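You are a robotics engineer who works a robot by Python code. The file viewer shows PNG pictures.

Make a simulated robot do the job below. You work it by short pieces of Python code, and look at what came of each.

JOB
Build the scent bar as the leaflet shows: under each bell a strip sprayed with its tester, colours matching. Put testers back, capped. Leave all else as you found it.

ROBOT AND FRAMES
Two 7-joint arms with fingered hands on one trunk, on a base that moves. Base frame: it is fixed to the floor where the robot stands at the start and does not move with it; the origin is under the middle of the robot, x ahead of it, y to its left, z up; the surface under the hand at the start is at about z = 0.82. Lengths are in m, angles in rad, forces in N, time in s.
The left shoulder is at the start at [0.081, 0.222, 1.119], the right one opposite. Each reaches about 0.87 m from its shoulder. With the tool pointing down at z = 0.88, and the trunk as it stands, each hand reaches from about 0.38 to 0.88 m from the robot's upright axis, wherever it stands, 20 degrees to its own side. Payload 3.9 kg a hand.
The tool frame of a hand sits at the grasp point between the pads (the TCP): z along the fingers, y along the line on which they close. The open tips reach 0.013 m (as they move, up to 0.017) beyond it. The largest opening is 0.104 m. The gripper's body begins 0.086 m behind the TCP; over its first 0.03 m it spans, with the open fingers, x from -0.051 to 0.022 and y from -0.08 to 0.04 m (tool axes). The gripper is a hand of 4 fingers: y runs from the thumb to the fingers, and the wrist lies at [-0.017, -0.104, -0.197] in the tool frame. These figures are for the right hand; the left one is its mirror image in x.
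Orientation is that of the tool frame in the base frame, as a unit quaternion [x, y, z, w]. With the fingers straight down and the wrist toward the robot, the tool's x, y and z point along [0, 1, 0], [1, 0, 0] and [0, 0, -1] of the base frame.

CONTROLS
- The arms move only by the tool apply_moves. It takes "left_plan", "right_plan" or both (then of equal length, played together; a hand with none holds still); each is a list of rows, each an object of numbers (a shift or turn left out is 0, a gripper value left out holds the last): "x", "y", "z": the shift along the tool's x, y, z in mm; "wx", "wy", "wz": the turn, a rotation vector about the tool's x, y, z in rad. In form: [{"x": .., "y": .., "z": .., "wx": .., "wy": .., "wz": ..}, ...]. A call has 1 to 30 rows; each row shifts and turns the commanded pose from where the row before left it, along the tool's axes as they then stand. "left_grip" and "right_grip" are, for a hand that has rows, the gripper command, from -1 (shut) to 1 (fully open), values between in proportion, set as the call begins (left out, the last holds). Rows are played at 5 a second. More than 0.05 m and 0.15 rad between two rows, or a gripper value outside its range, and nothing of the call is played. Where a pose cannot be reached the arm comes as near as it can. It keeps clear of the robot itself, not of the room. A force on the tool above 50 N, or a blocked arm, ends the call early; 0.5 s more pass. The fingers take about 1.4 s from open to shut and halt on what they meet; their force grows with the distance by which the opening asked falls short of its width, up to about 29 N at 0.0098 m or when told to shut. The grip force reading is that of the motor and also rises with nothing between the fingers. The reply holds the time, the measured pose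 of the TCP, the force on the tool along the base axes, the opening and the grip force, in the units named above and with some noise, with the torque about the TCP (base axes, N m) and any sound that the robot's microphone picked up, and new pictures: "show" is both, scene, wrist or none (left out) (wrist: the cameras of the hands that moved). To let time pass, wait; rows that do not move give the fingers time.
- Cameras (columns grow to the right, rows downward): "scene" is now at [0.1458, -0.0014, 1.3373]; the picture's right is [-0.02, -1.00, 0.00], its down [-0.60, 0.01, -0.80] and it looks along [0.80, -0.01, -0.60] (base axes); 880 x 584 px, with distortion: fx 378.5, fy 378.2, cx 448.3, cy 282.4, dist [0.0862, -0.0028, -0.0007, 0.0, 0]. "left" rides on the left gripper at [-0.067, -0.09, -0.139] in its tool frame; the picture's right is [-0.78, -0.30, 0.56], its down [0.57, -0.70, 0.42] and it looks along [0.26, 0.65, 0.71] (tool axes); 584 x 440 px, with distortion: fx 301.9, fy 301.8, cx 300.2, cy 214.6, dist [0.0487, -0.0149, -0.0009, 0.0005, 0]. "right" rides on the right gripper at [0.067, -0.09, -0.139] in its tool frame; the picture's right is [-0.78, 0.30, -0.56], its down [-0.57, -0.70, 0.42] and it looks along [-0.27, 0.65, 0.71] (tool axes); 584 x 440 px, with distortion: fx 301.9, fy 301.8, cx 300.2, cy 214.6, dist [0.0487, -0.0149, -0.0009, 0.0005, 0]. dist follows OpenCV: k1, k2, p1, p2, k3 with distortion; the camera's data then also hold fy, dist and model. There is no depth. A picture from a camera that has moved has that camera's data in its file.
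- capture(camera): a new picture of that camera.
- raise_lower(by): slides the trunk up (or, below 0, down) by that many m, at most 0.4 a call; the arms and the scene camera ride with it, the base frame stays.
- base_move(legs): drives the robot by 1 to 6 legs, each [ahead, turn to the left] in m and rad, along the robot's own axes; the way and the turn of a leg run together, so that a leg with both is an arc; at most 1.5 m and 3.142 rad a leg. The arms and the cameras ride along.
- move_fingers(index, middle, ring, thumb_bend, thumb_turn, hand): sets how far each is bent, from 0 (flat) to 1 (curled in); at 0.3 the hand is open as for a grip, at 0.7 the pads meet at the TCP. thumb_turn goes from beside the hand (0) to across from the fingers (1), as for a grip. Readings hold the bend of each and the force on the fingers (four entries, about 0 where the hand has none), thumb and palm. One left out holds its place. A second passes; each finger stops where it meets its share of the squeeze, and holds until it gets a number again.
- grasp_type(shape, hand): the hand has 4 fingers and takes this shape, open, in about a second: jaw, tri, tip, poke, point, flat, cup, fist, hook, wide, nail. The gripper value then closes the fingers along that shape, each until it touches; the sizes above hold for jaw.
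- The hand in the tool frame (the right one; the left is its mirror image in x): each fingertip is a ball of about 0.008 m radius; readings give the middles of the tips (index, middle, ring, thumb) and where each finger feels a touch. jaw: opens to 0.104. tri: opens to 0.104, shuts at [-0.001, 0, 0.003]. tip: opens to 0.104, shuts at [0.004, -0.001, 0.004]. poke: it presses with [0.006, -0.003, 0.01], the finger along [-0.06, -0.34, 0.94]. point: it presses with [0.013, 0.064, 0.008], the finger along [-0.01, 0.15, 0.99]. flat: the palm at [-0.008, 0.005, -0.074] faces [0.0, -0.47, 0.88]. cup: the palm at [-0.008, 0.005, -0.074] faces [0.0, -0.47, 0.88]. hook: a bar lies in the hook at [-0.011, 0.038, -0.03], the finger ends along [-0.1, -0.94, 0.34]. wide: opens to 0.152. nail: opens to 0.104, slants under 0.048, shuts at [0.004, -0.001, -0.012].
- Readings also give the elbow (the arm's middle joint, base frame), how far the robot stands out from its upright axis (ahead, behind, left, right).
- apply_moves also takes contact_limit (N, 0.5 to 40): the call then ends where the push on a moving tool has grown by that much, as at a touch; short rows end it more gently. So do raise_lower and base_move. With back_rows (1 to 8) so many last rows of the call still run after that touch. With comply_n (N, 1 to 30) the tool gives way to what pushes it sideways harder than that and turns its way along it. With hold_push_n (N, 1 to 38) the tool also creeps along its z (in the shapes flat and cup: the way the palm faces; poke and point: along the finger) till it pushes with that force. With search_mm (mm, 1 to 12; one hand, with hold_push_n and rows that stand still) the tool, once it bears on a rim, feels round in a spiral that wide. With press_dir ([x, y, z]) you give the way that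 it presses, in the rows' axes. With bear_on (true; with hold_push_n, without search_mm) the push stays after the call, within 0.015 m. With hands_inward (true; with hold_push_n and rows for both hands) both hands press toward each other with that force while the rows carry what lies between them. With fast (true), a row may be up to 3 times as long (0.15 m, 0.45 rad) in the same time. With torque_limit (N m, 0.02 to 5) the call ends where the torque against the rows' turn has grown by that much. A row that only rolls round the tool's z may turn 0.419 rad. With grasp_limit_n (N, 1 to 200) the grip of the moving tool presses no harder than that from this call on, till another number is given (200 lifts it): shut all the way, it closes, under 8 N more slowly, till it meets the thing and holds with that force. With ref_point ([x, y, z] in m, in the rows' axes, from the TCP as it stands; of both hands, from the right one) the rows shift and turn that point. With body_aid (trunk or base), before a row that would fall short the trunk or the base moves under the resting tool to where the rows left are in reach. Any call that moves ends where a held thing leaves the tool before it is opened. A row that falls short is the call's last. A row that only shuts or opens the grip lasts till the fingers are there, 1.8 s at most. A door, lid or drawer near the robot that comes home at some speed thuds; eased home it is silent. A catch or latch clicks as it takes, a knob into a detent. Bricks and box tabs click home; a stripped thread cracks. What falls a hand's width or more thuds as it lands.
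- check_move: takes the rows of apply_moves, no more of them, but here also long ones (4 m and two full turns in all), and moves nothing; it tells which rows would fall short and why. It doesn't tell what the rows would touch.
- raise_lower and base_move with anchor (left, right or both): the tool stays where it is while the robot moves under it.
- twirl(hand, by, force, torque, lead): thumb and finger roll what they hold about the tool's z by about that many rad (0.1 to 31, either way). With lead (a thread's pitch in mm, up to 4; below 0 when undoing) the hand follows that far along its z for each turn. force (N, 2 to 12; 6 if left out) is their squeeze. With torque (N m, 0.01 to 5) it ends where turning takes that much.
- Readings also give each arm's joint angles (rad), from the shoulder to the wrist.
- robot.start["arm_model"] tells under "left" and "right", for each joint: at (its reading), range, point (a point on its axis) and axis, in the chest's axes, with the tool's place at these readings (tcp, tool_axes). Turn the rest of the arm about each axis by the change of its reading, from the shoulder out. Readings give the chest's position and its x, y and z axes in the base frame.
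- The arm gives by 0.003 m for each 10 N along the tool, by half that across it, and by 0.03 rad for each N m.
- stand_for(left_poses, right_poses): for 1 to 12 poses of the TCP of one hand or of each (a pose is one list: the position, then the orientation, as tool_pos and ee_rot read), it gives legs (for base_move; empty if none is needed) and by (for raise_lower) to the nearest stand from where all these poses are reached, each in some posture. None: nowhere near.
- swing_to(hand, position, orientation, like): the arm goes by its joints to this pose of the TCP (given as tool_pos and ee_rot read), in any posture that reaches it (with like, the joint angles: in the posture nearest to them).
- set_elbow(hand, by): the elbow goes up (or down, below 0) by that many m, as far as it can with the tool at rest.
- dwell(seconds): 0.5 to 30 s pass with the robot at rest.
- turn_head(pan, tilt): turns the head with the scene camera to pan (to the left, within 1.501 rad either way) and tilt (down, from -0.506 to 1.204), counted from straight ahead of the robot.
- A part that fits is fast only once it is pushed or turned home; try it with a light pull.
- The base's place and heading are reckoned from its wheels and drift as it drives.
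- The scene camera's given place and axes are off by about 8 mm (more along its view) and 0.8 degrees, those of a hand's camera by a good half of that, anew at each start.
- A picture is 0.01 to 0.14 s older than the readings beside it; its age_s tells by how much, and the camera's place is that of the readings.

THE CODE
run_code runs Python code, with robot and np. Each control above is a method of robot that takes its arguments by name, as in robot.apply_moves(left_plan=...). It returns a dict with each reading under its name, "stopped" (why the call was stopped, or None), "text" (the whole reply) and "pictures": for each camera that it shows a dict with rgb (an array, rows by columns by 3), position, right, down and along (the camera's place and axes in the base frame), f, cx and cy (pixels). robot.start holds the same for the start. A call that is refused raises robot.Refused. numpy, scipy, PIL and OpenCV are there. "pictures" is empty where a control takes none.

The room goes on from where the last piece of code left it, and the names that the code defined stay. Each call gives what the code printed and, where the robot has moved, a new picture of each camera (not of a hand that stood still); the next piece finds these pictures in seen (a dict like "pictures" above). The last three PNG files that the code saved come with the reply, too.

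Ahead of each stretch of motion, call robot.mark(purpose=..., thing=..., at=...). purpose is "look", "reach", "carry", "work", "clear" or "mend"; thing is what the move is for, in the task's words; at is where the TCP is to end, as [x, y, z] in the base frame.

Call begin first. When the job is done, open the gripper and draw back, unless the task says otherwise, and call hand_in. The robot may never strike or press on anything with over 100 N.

Request:
begin()

```text
The code runs in /workdir/runs/start0.
t: 0.0
left_tool_pos: [0.5496, 0.2398, 1.0044]
left_ee_rot: [0.707, 0.707, 0.0, 0.0]
left_ft_force: [-0.5, -0.6, -0.2]
left_torque: [0.0, -0.03, -0.03]
left_opening: 0.1036
left_gripper_force: 0.0
left_shape: jaw
left_bend: [0.3, 0.3, 0.3, 0.3, 0.98]
left_finger forces: [0.1, 0.0, 0.0, 0.0, 0.1, 0.1]
left_fingertips: [[-0.0121, 0.0588, 0.0026], [0.0118, 0.06, 0.0036], [0.0349, 0.0605, 0.0005], [0.0, -0.0596, 0.001]]
left_joint angles: [0.567, 0.421, -0.051, 2.164, 0.391, -2.011, 0.424]
left_elbow: [0.2603, 0.3233, 0.9132]
right_tool_pos: [0.5576, -0.1596, 0.9679]
right_ee_rot: [0.707, 0.707, -0.001, 0.0]
right_ft_force: [-0.5, -0.2, -0.1]
right_torque: [0.01, -0.02, -0.01]
right_opening: 0.1033
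right_gripper_force: 0.1
right_shape: jaw
right_bend: [0.3, 0.3, 0.3, 0.3, 0.98]
right_finger forces: [0.0, 0.0, 0.0, 0.0, 0.1, 0.0]
right_fingertips: [[0.0116, 0.0592, 0.0022], [-0.011, 0.0605, 0.0036], [-0.0348, 0.0586, 0.0005], [-0.0006, -0.0606, 0.0012]]
right_joint angles: [0.546, 0.164, -0.208, 2.1, 0.084, -1.962, 0.407]
right_elbow: [0.2522, -0.2451, 0.8843]
trunk travel left (down, up): [-0.569, 0.371]
robot x, y, heading: [-0.0006, 0.0044, -0.002]
stands out: [0.634, 0.235, 0.388, 0.309]
chest position: [0.0002, 0.0002, 1.1153]
chest axes: [[1.0, 0.0, -0.0002], [0.0, 1.0, 0.0], [0.0002, 0.0, 1.0]]
head pan, tilt: [-0.016, 0.639]
at 0 s; pictures: scene, right, left
```

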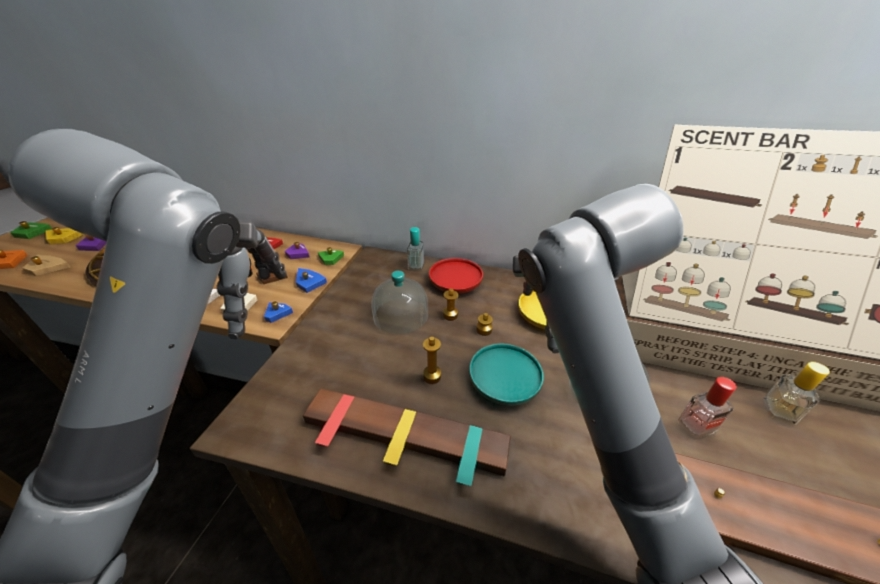

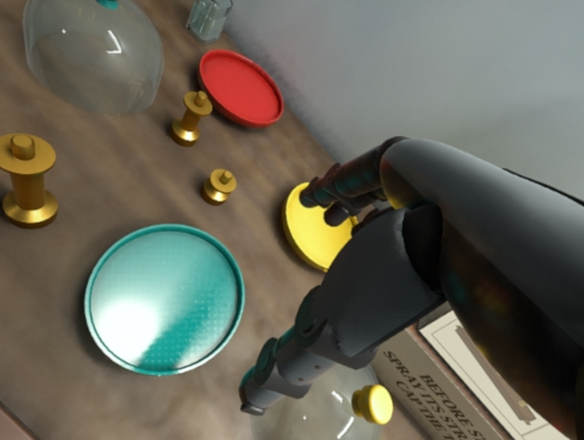

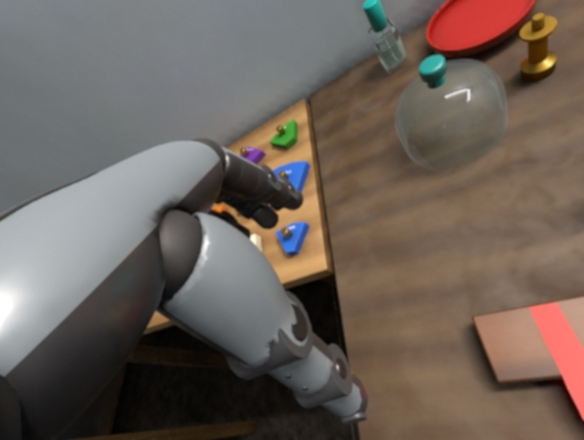

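```python
import numpy as np, cv2, pickle, os
from PIL import Image
print(robot.start.keys())
for k,v in robot.start['pictures'].items():
    print(k,{a:(b if a!='rgb' else b.shape) for a,b in v.items()})
print(robot.start['arm_model'])
P={}
P['s0']=robot.start['pictures']['scene'];P['r0']=robot.start['pictures']['right'];P['l0']=robot.start['pictures']['left']
robot.mark(purpose='look',thing='leaflet',at=[0.5576,-0.1596,0.9679])
r=robot.turn_head(pan=-0.65,tilt=0.55)
print(r['text'])
P['s1']=r['pictures']['scene']
def crop(p,x0,y0,x1,y1,s,name):
    im=Image.fromarray(p['rgb'][y0:y1,x0:x1]).resize((int((x1-x0)*s),int((y1-y0)*s)),Image.BICUBIC); im.save(name)
```

```text
dict_keys(['stopped', 'text', 't', 'left_tool_pos', 'left_ee_rot', 'left_ft_force', 'left_torque', 'left_opening', 'left_gripper_force', 'left_shape', 'left_bend', 'left_finger forces', 'left_fingertips', 'left_joint angles', 'left_elbow', 'right_tool_pos', 'right_ee_rot', 'right_ft_force', 'right_torque', 'right_opening', 'right_gripper_force', 'right_shape', 'right_bend', 'right_finger forces', 'right_fingertips', 'right_joint angles', 'right_elbow', 'trunk travel left (down, up)', 'robot x, y, heading', 'stands out', 'chest position', 'chest axes', 'head pan, tilt', 'pictures', 'arm_model'])
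scene {'position': array([ 0.1458, -0.0014,  1.3373]), 'right': array([-0.0159, -0.9999,  0.    ]), 'down': array([-0.5958,  0.0094, -0.803 ]), 'along': array([ 0.8029, -0.0128, -0.5959]), 'f': 378.5, 'cx': 448.3, 'cy': 282.4, 'fy': 378.2, 'dist': array([ 0.0862, -0.0028, -0.0007,  0.    ,  0.    ]), 'model': 'radial', 'age_s': 0.027, 'rgb': (584, 880, 3)}
right {'position': array([ 0.4677, -0.0916,  1.1074]), 'right': array([ 0.2951, -0.7765,  0.5568]), 'down': array([-0.7022, -0.5715, -0.4247]), 'along': array([ 0.6479, -0.2657, -0.7139]), 'f': 301.9, 'cx': 300.2, 'cy': 214.6, 'fy': 301.8, 'dist': array([ 0.0487, -0.0149, -0.0009,  0.0005,  0.    ]), 'model': 'radial', 'age_s': 0.025, 'rgb': (440, 584, 3)}
left {'position': array([0.4611, 0.172 , 1.1452]), 'right': array([-0.2962, -0.7756, -0.5574]), 'down': array([-0.7011,  0.5729, -0.4245]), 'along': array([ 0.6486,  0.2651, -0.7135]), 'f': 301.9, 'cx': 300.2, 'cy': 214.6, 'fy': 301.8, 'dist': array([ 0.0487, -0.0149, -0.0009,  0.0005,  0.    ]), 'model': 'radial', 'age_s': 0.02, 'rgb': (440, 584, 3)}
{'left': {'at': [0.56741, 0.42097, -0.05044, 2.16368, 0.39165, -2.00975, 0.42429], 'range': [[-1.15192, 2.96706], [-0.40143, 2.56563], [-2.56563, 2.56563], [0.03491, 2.51327], [-2.86234, 2.86234], [-2.00713, 2.00713], [-3.00197, 3.00197]], 'point': [[0.0698, 0.1535, 0.0001], [0.0808, 0.2221, 0.0032], [0.1271, 0.2535, -0.0631], [0.2603, 0.3208, -0.2031], [0.3315, 0.2857, -0.1226], [0.4452, 0.2555, 0.0864], [0.4783, 0.2555, 0.0425]], 'axis': [[0.0001, -0.9553, -0.2956], [0.8432, -0.1588, 0.5135], [-0.5336, -0.3627, 0.764], [0.0222, -0.9091, -0.416], [-0.4029, 0.3727, -0.8359], [-0.3288, -0.9113, -0.2478], [-0.6019, 0.0, 0.7986]], 'slides': [False, False, False, False, False, False, False], 'tcp': [0.5496, 0.2387, -0.1101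], 'tool_axes': [[0.0, 1.0, 0.0001], [1.0, 0.0, 0.0001], [0.0001, 0.0001, -1.0]]}, 'right': {'at': [0.54646, 0.16476, -0.20839, 2.09963, 0.0836, -1.96105, 0.40701], 'range': [[-1.15192, 2.96706], [-0.40143, 2.56563], [-2.56563, 2.56563], [0.03491, 2.51327], [-2.86234, 2.86234], [-2.00713, 2.00713], [-3.00197, 3.00197]], 'point': [[0.0698, -0.1536, 0.0001], [0.0805, -0.2222, 0.0029], [0.1252, -0.2327, -0.0707], [0.2539, -0.2468, -0.2291], [0.3285, -0.2047, -0.1553], [0.4521, -0.1764, 0.0482], [0.4852, -0.1764, 0.0043]], 'axis': [[-0.0001, -0.9554, 0.2955], [-0.8543, -0.1535, -0.4966], [0.5151, -0.1214, -0.8485], [0.2452, -0.9277, 0.2816], [0.4493, 0.3661, 0.8149], [0.3161, -0.9183, 0.2383], [0.6018, 0.0, -0.7986]], 'slides': [False, False, False, False, False, False, False], 'tcp': [0.5565, -0.1596, -0.1483], 'tool_axes': [[0.0, 1.0, 0.0], [1.0, 0.0, 0.0], [0.0, 0.0, -1.0]]}}
t: 1.4
left_tool_pos: [0.5496, 0.2398, 1.0044]
left_ee_rot: [0.707, 0.707, 0.0, 0.0]
left_ft_force: [0.6, -0.1, 0.3]
left_torque: [0.02, 0.0, -0.02]
left_opening: 0.1036
left_gripper_force: 0.0
left_shape: jaw
left_bend: [0.3, 0.3, 0.3, 0.3, 0.98]
left_finger forces: [0.0, 0.1, 0.1, 0.0, 0.1, 0.0]
left_fingertips: [[-0.0121, 0.0588, 0.0026], [0.0118, 0.06, 0.0036], [0.0349, 0.0605, 0.0005], [0.0, -0.0596, 0.001]]
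left_joint angles: [0.567, 0.421, -0.051, 2.164, 0.391, -2.011, 0.424]
left_elbow: [0.2603, 0.3233, 0.9132]
right_tool_pos: [0.5575, -0.1596, 0.9679]
right_ee_rot: [0.707, 0.707, -0.001, 0.0]
right_ft_force: [-0.1, -0.1, 0.2]
right_torque: [-0.02, 0.0, -0.01]
right_opening: 0.1033
right_gripper_force: 0.1
right_shape: jaw
right_bend: [0.3, 0.3, 0.3, 0.3, 0.98]
right_finger forces: [0.0, 0.0, 0.0, 0.0, 0.1, 0.0]
right_fingertips: [[0.0116, 0.0592, 0.0022], [-0.011, 0.0605, 0.0036], [-0.0348, 0.0586, 0.0005], [-0.0006, -0.0606, 0.0012]]
right_joint angles: [0.546, 0.164, -0.208, 2.1, 0.084, -1.962, 0.407]
right_elbow: [0.2522, -0.2451, 0.8843]
trunk travel left (down, up): [-0.569, 0.371]
robot x, y, heading: [-0.0006, 0.0044, -0.002]
stands out: [0.634, 0.235, 0.388, 0.309]
chest position: [0.0002, 0.0002, 1.1153]
chest axes: [[1.0, 0.0, -0.0002], [0.0, 1.0, 0.0], [0.0002, 0.0, 1.0]]
head pan, tilt: [-0.648, 0.552]
at 1 s; pictures: scene
```

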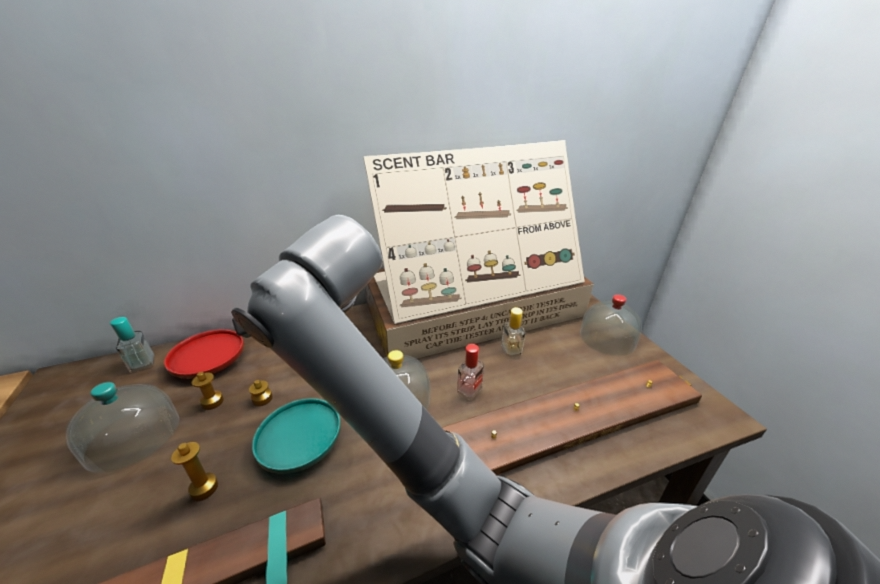

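```python
def avg(cam,n=6):
    ps=[]
    for i in range(n):
        r=robot.capture(camera=cam); ps.append(r['pictures'][cam])
    p=dict(ps[-1]); p['rgb']=np.clip(np.mean([q['rgb'].astype(float) for q in ps],0)+.5,0,255).astype(np.uint8)
    return p
P['s1']=avg('scene')
crop(P['s1'],355,130,605,370,5,'a.png')
crop(P['s0'],615,115,880,440,4,'b.png')
crop(P['s0'],290,210,570,500,4,'c.png')
```

```text
at 1 s; pictures: a.png, b.png, c.png
```

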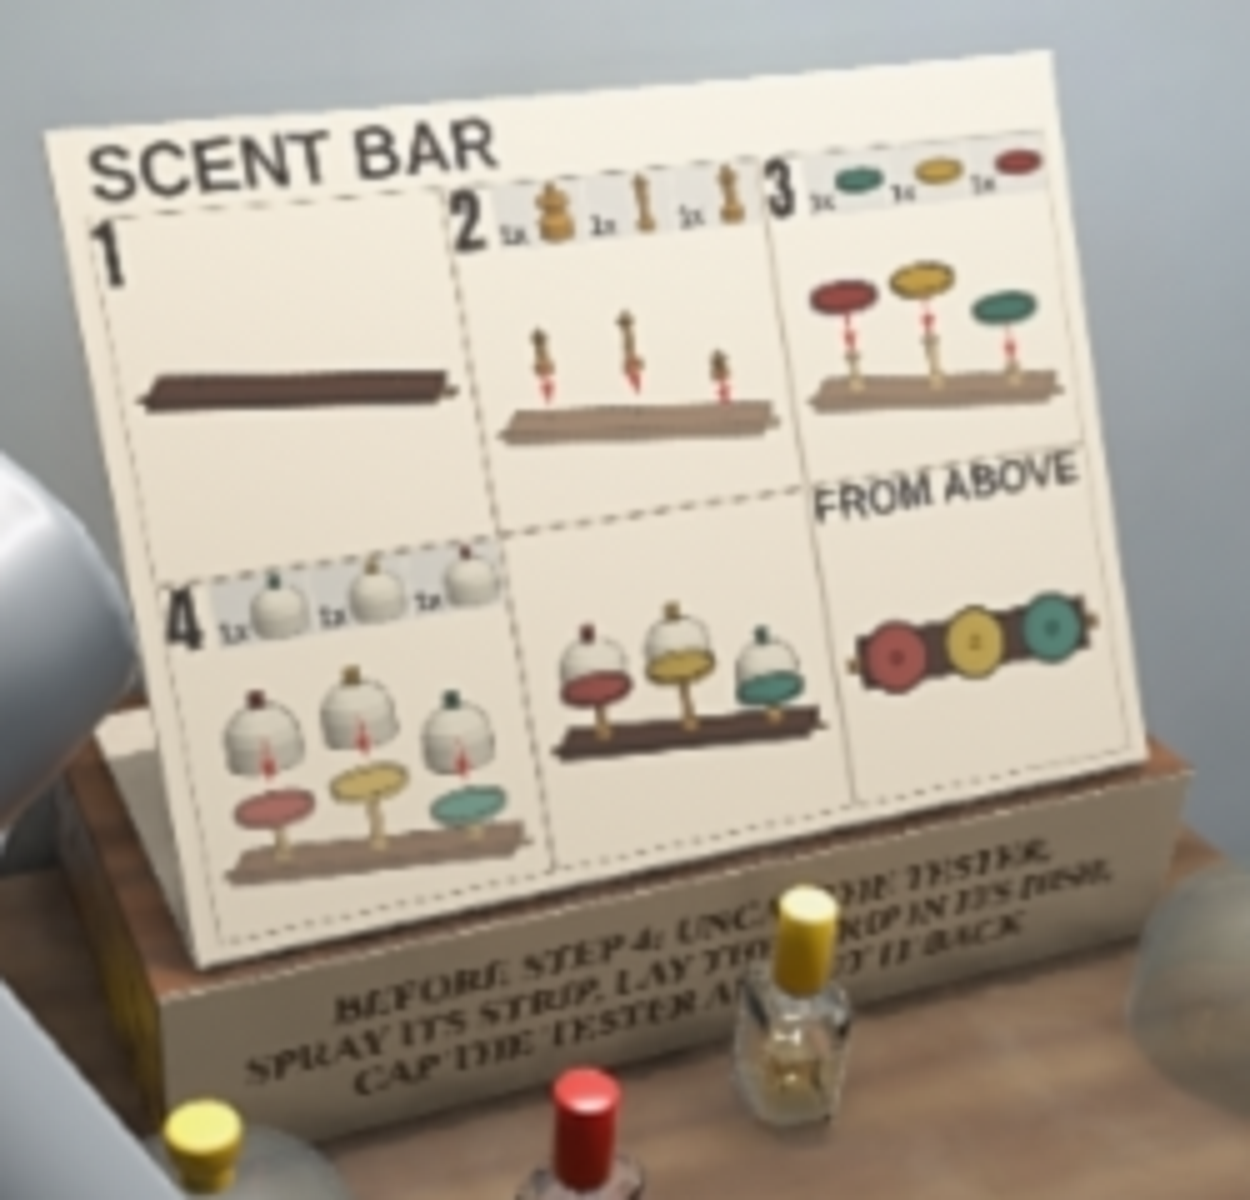

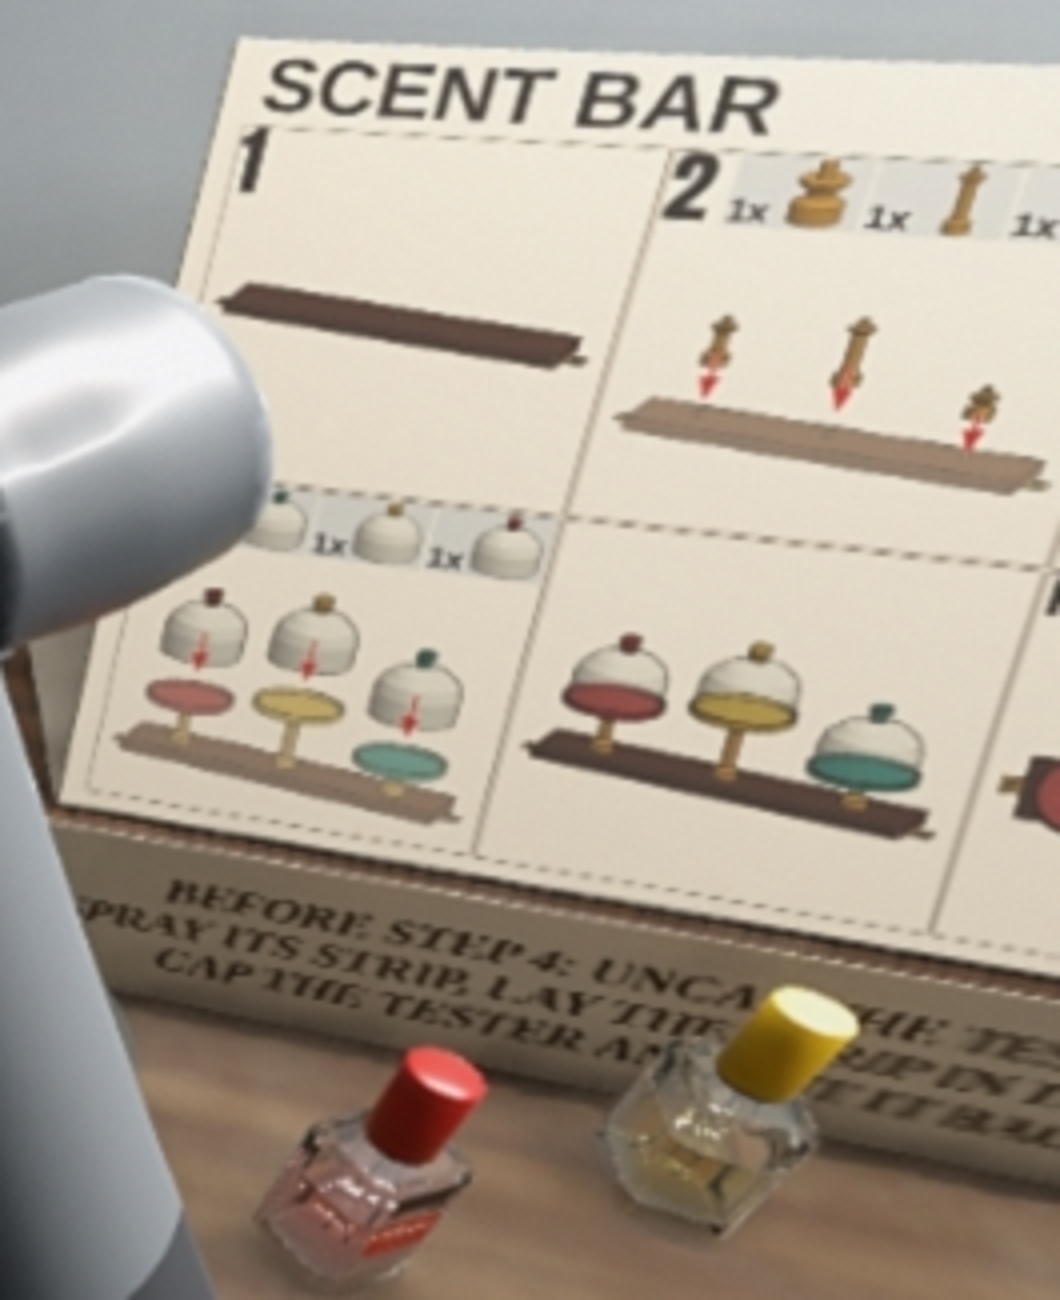

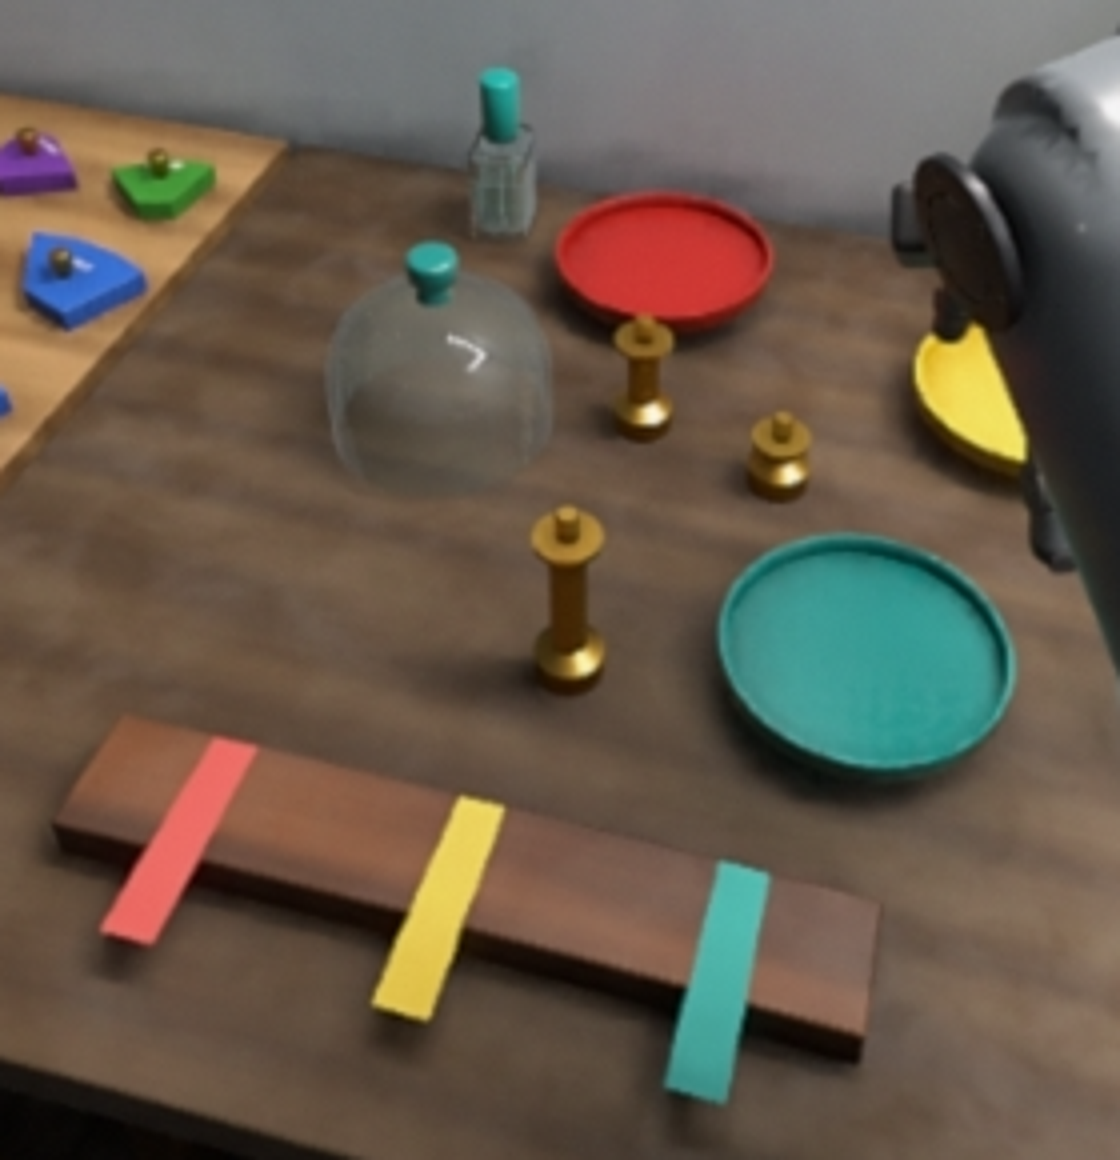

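```python
from scipy.spatial.transform import Rotation as R
from scipy.optimize import least_squares
np.set_printoptions(precision=4,suppress=True,linewidth=160)
def Kof(p): return np.array([[p['f'],0,p['cx']],[0,p['fy'],p['cy']],[0,0,1.]])
def Rof(p):
    M=np.array([p['right'],p['down'],p['along']]).T
    u,s,vt=np.linalg.svd(M); return u@vt
def ray(p,u,v):
    x=cv2.undistortPointsIter(np.array([[[u,v]]],float),Kof(p),np.array(p['dist'],float),None,None,(3,50,1e-9))[0,0]
    d=Rof(p)@np.array([x[0],x[1],1]); return np.array(p['position'],float),d/np.linalg.norm(d)
def onz(p,u,v,z):
    o,d=ray(p,u,v); return o+d*(z-o[2])/d[2]
def proj(p,X):
    X=np.atleast_2d(np.array(X,float)); c=(X-p['position'])@Rof(p)
    uv,_=cv2.projectPoints(c,np.zeros(3),np.zeros(3),Kof(p),np.array(p['dist'],float)); return uv[:,0,:]
def tri(obs):
    A=np.zeros((3,3));b=np.zeros(3)
    for p,u,v in obs:
        o,d=ray(p,u,v);M=np.eye(3)-np.outer(d,d);A+=M;b+=M@o
    X=np.linalg.solve(A,b)
    return X,[np.round(proj(p,X)[0]-[u,v],1) for p,u,v in obs]
def gcrop(p,x0,y0,x1,y1,s,name,step=10,pts=None,lines=None,gamma=1.0,ret=False):
    a=p['rgb'][y0:y1,x0:x1]
    if gamma!=1: a=(255*(a/255.)**gamma).astype(np.uint8)
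    im=cv2.resize(a,None,fx=s,fy=s,interpolation=cv2.INTER_CUBIC).copy()
    f=lambda u,v:(int(round((u-x0+.5)*s-.5)),int(round((v-y0+.5)*s-.5)))
    if step:
        for u in range((x0//step+1)*step,x1,step):
            X=f(u,0)[0]; cv2.line(im,(X,0),(X,8),(255,255,255),1); cv2.putText(im,str(u),(X-12,20),0,0.38,(255,255,255),1)
            for v in range((y0//step+1)*step,y1,step):
                cv2.circle(im,f(u,v),1,(0,255,0),-1)
        for v in range((y0//step+1)*step,y1,step):
            Y=f(0,v)[1]; cv2.line(im,(0,Y),(8,Y),(255,255,255),1); cv2.putText(im,str(v),(10,Y+4),0,0.38,(255,255,255),1)
    if pts is not None:
        for u,v in pts: cv2.circle(im,f(u,v),2,(255,0,255),-1)
    if lines is not None:
        for L in lines:
            cv2.polylines(im,[np.array([f(u,v) for u,v in L],np.int32)],False,(255,0,255),1,cv2.LINE_AA)
    if ret: return im
    Image.fromarray(im).save(name)
def c0(u,v): return (290+(u+.5)/4-.5,210+(v+.5)/4-.5)
s0,s1,r0,l0=P['s0'],P['s1'],P['r0'],P['l0']
for n,(u,v) in dict(tall=(569,665),med=(643,420),short=(779,476),bellT=(440,440),botT=(503,222),rackFL=(55,852),rackFR=(860,1062)).items():
    print(n,onz(s0,*c0(u,v),0.82))
for n,(u,v) in dict(tableFL=(191,449),tableBL=(362,246),tableF=(640,584)).items(): print(n,onz(s0,u,v,0.82))
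for n,(u,v) in dict(tableFR=(767,430),p1=(494,435),p2=(577,407),p3=(649,384),botR=(469,393),botY=(512,350),bellR=(610,335),boardFR=(701,400)).items(): print(n,onz(s1,u,v,0.82))
gcrop(r0,0,0,300,240,4,'a.png',20)
gcrop(s1,380,285,720,480,4,'b.png',20)
gcrop(l0,360,0,584,200,5,'c.png',20)
```

```text
tall [0.5742 0.0199 0.82  ]
med [ 0.7315 -0.015   0.82  ]
short [ 0.6891 -0.081   0.82  ]
bellT [0.718  0.0879 0.82  ]
botT [0.9149 0.0668 0.82  ]
rackFL [0.4914 0.2114 0.82  ]
rackFR [ 0.4072 -0.0812  0.82  ]
tableFL [0.4579 0.3526 0.82  ]
tableBL [1.0064 0.2109 0.82  ]
tableF [ 0.2965 -0.2092  0.82  ]
tableFR [ 0.1584 -0.7061  0.82  ]
p1 [ 0.3973 -0.354   0.82  ]
p2 [ 0.3535 -0.5053  0.82  ]
p3 [ 0.3105 -0.6529  0.82  ]
botR [ 0.4864 -0.377   0.82  ]
botY [ 0.5205 -0.5199  0.82  ]
bellR [ 0.4306 -0.721   0.82  ]
boardFR [ 0.2416 -0.688   0.82  ]
at 1 s; pictures: a.png, b.png, c.png
```

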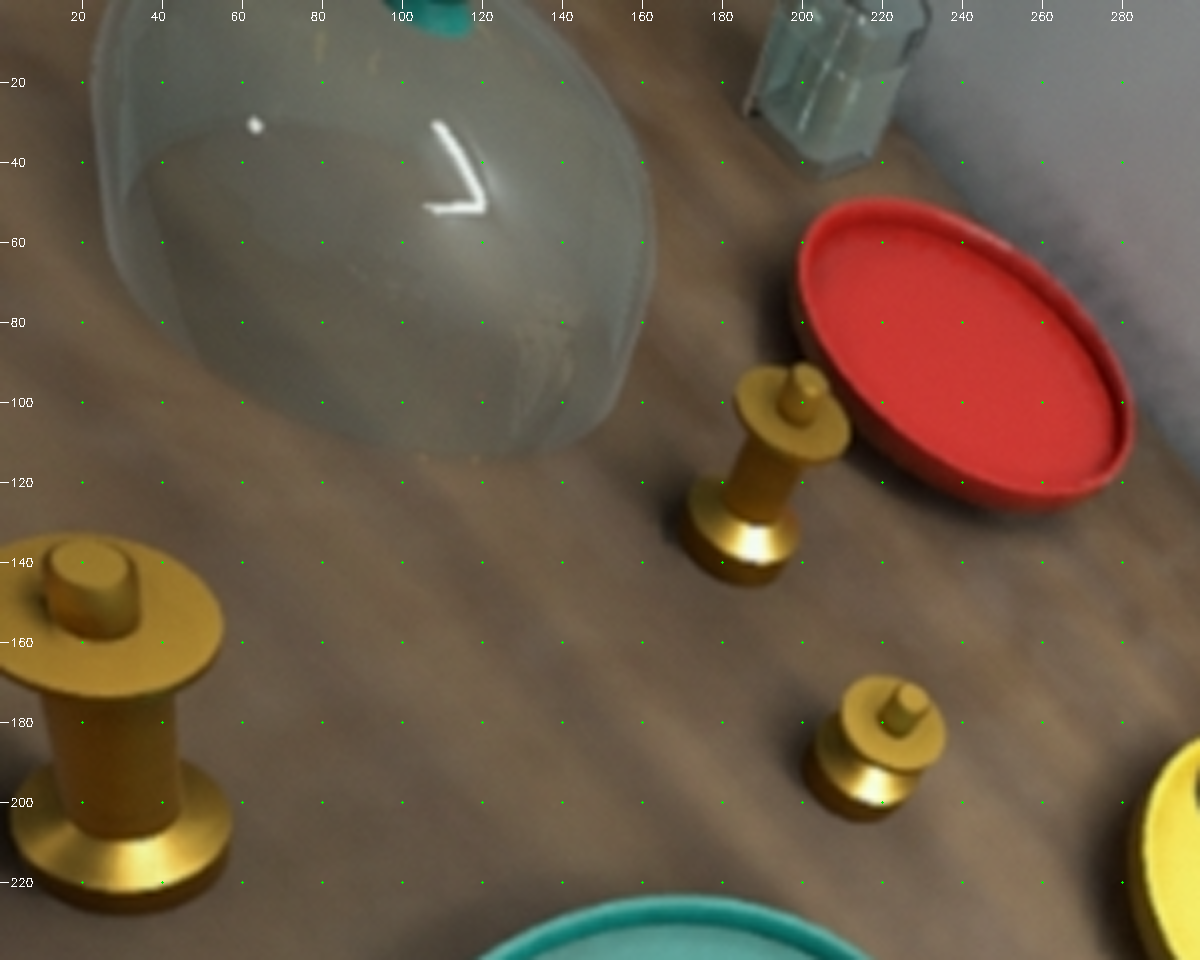

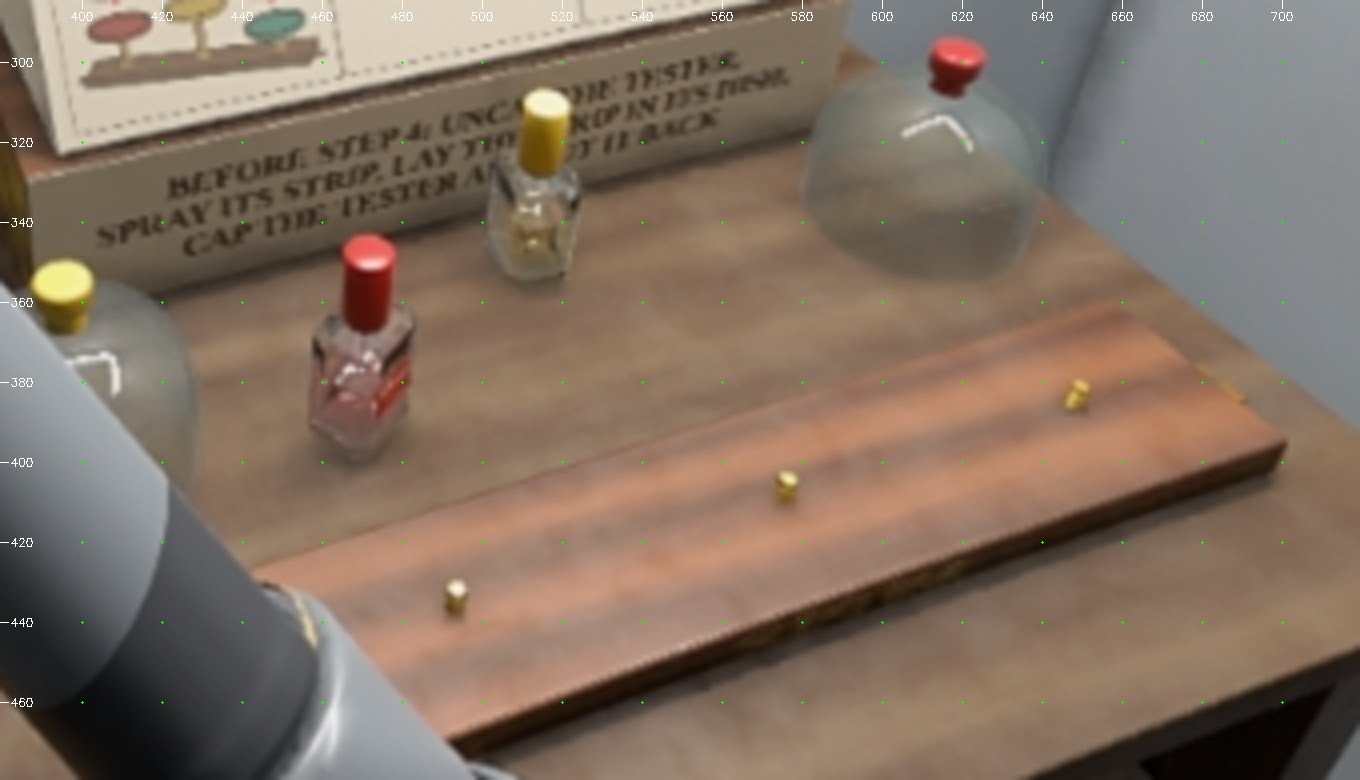

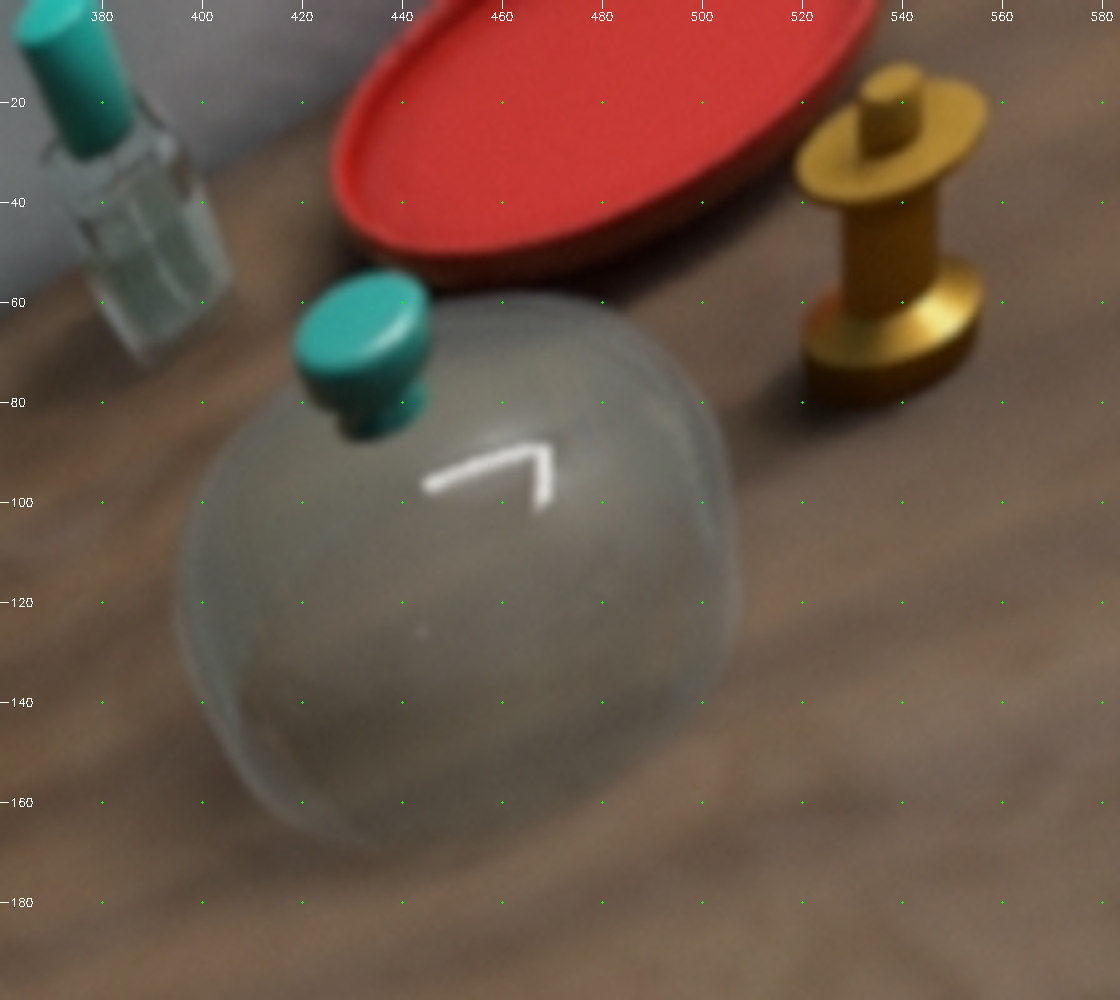

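```python
P['r0']=avg('right');P['l0']=avg('left'); r0=P['r0'];l0=P['l0']
gcrop(s0,360,215,560,415,6,'a.png',10)
gcrop(s1,60,305,350,510,4.5,'b.png',10)
gcrop(r0,0,160,420,440,3,'c.png',20)
```

```text
at 1 s; pictures: a.png, b.png, c.png
```

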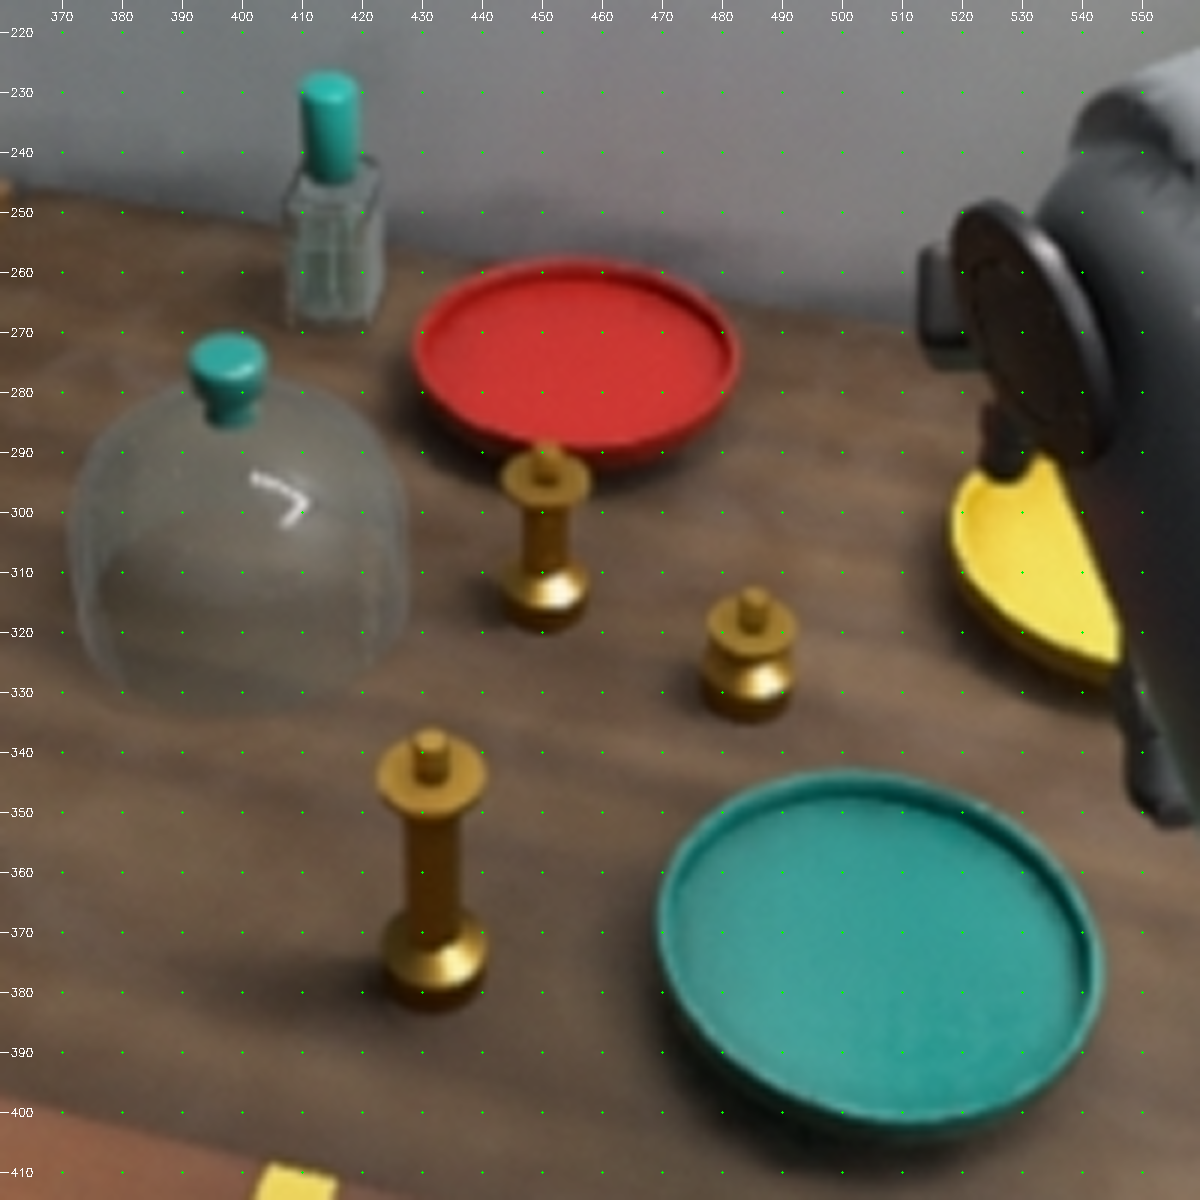

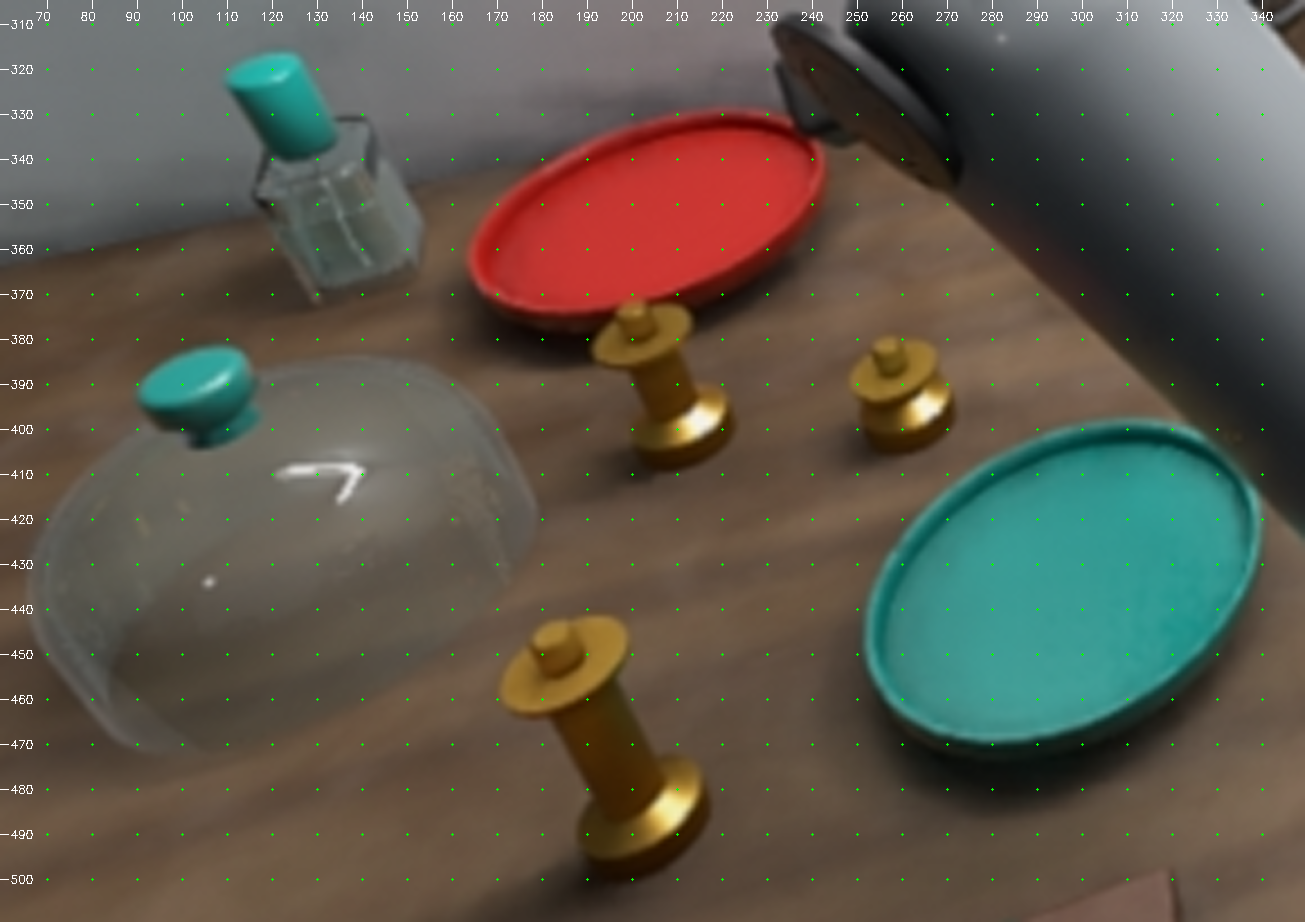

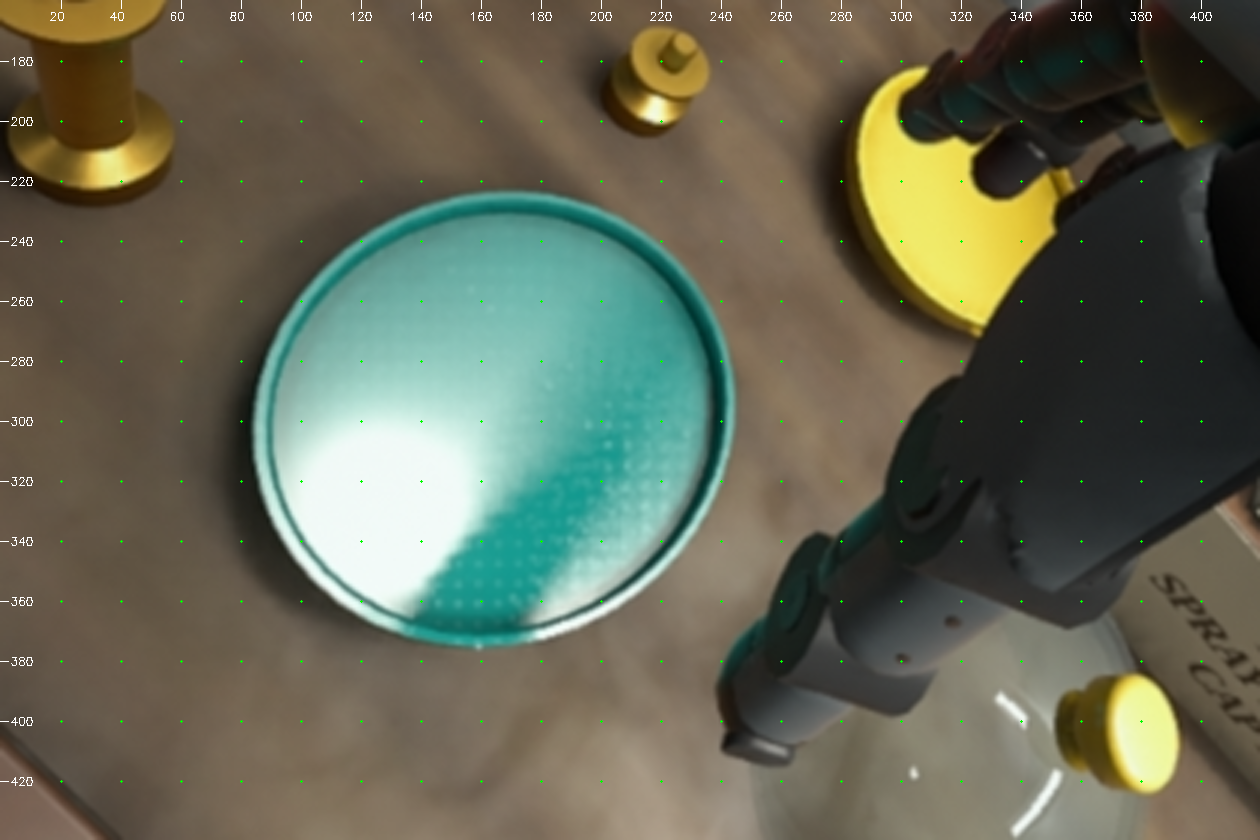

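```python
obs=dict(
 tallpin=[(s0,431.6,338.3),(s1,183.3,445.2),(r0,21.2,140.3)],
 medpin=[(s0,450.8,290),(s1,200,373.3),(r0,200.6,94),(l0,538,16.5)],
 shortpin=[(s0,485.3,314.3),(s1,256.7,381.6),(r0,227,173.5)],
 knobT=[(s0,397.7,274),(s1,102.6,388.3),(l0,432,64)],
 capT=[(s0,414.5,229),(s1,117.7,320.5),(l0,372,2.5)],
 knobY=[(s1,395.3,355.2),(r0,380.5,404)],
)
for n,o in obs.items(): print(n,*tri(o))
gcrop(s0,295,385,520,495,6,'a.png',10)
gcrop(l0,440,270,584,440,6,'b.png',10)
gcrop(s0,670,350,880,570,6,'c.png',10)
```

```text
tallpin [0.5685 0.0127 0.9156] [array([ 3.3, -0.2]), array([0.8, 4.9]), array([ -2.7, -13.2])]
medpin [ 0.7107 -0.0224  0.9001] [array([ 3.9, -0. ]), array([2.7, 4.4]), array([-4.2, -9.6]), array([-3.8, -1.8])]
shortpin [ 0.6703 -0.0848  0.8759] [array([ 3.8, -0.8]), array([1.4, 3.4]), array([-3.3, -8.2])]
knobT [0.6993 0.0769 0.9466] [array([ 1.8, -0.2]), array([-2.6,  5.1]), array([-2.4, -5.2])]
capT [0.8661 0.0562 0.9445] [array([1.5, 0.5]), array([-0. ,  4.9]), array([-4.5, -6.3])]
knobY [ 0.5277 -0.2588  0.9415] [array([-0.4,  1.6]), array([ 3.7, -0.9])]
at 1 s; pictures: a.png, b.png, c.png
```

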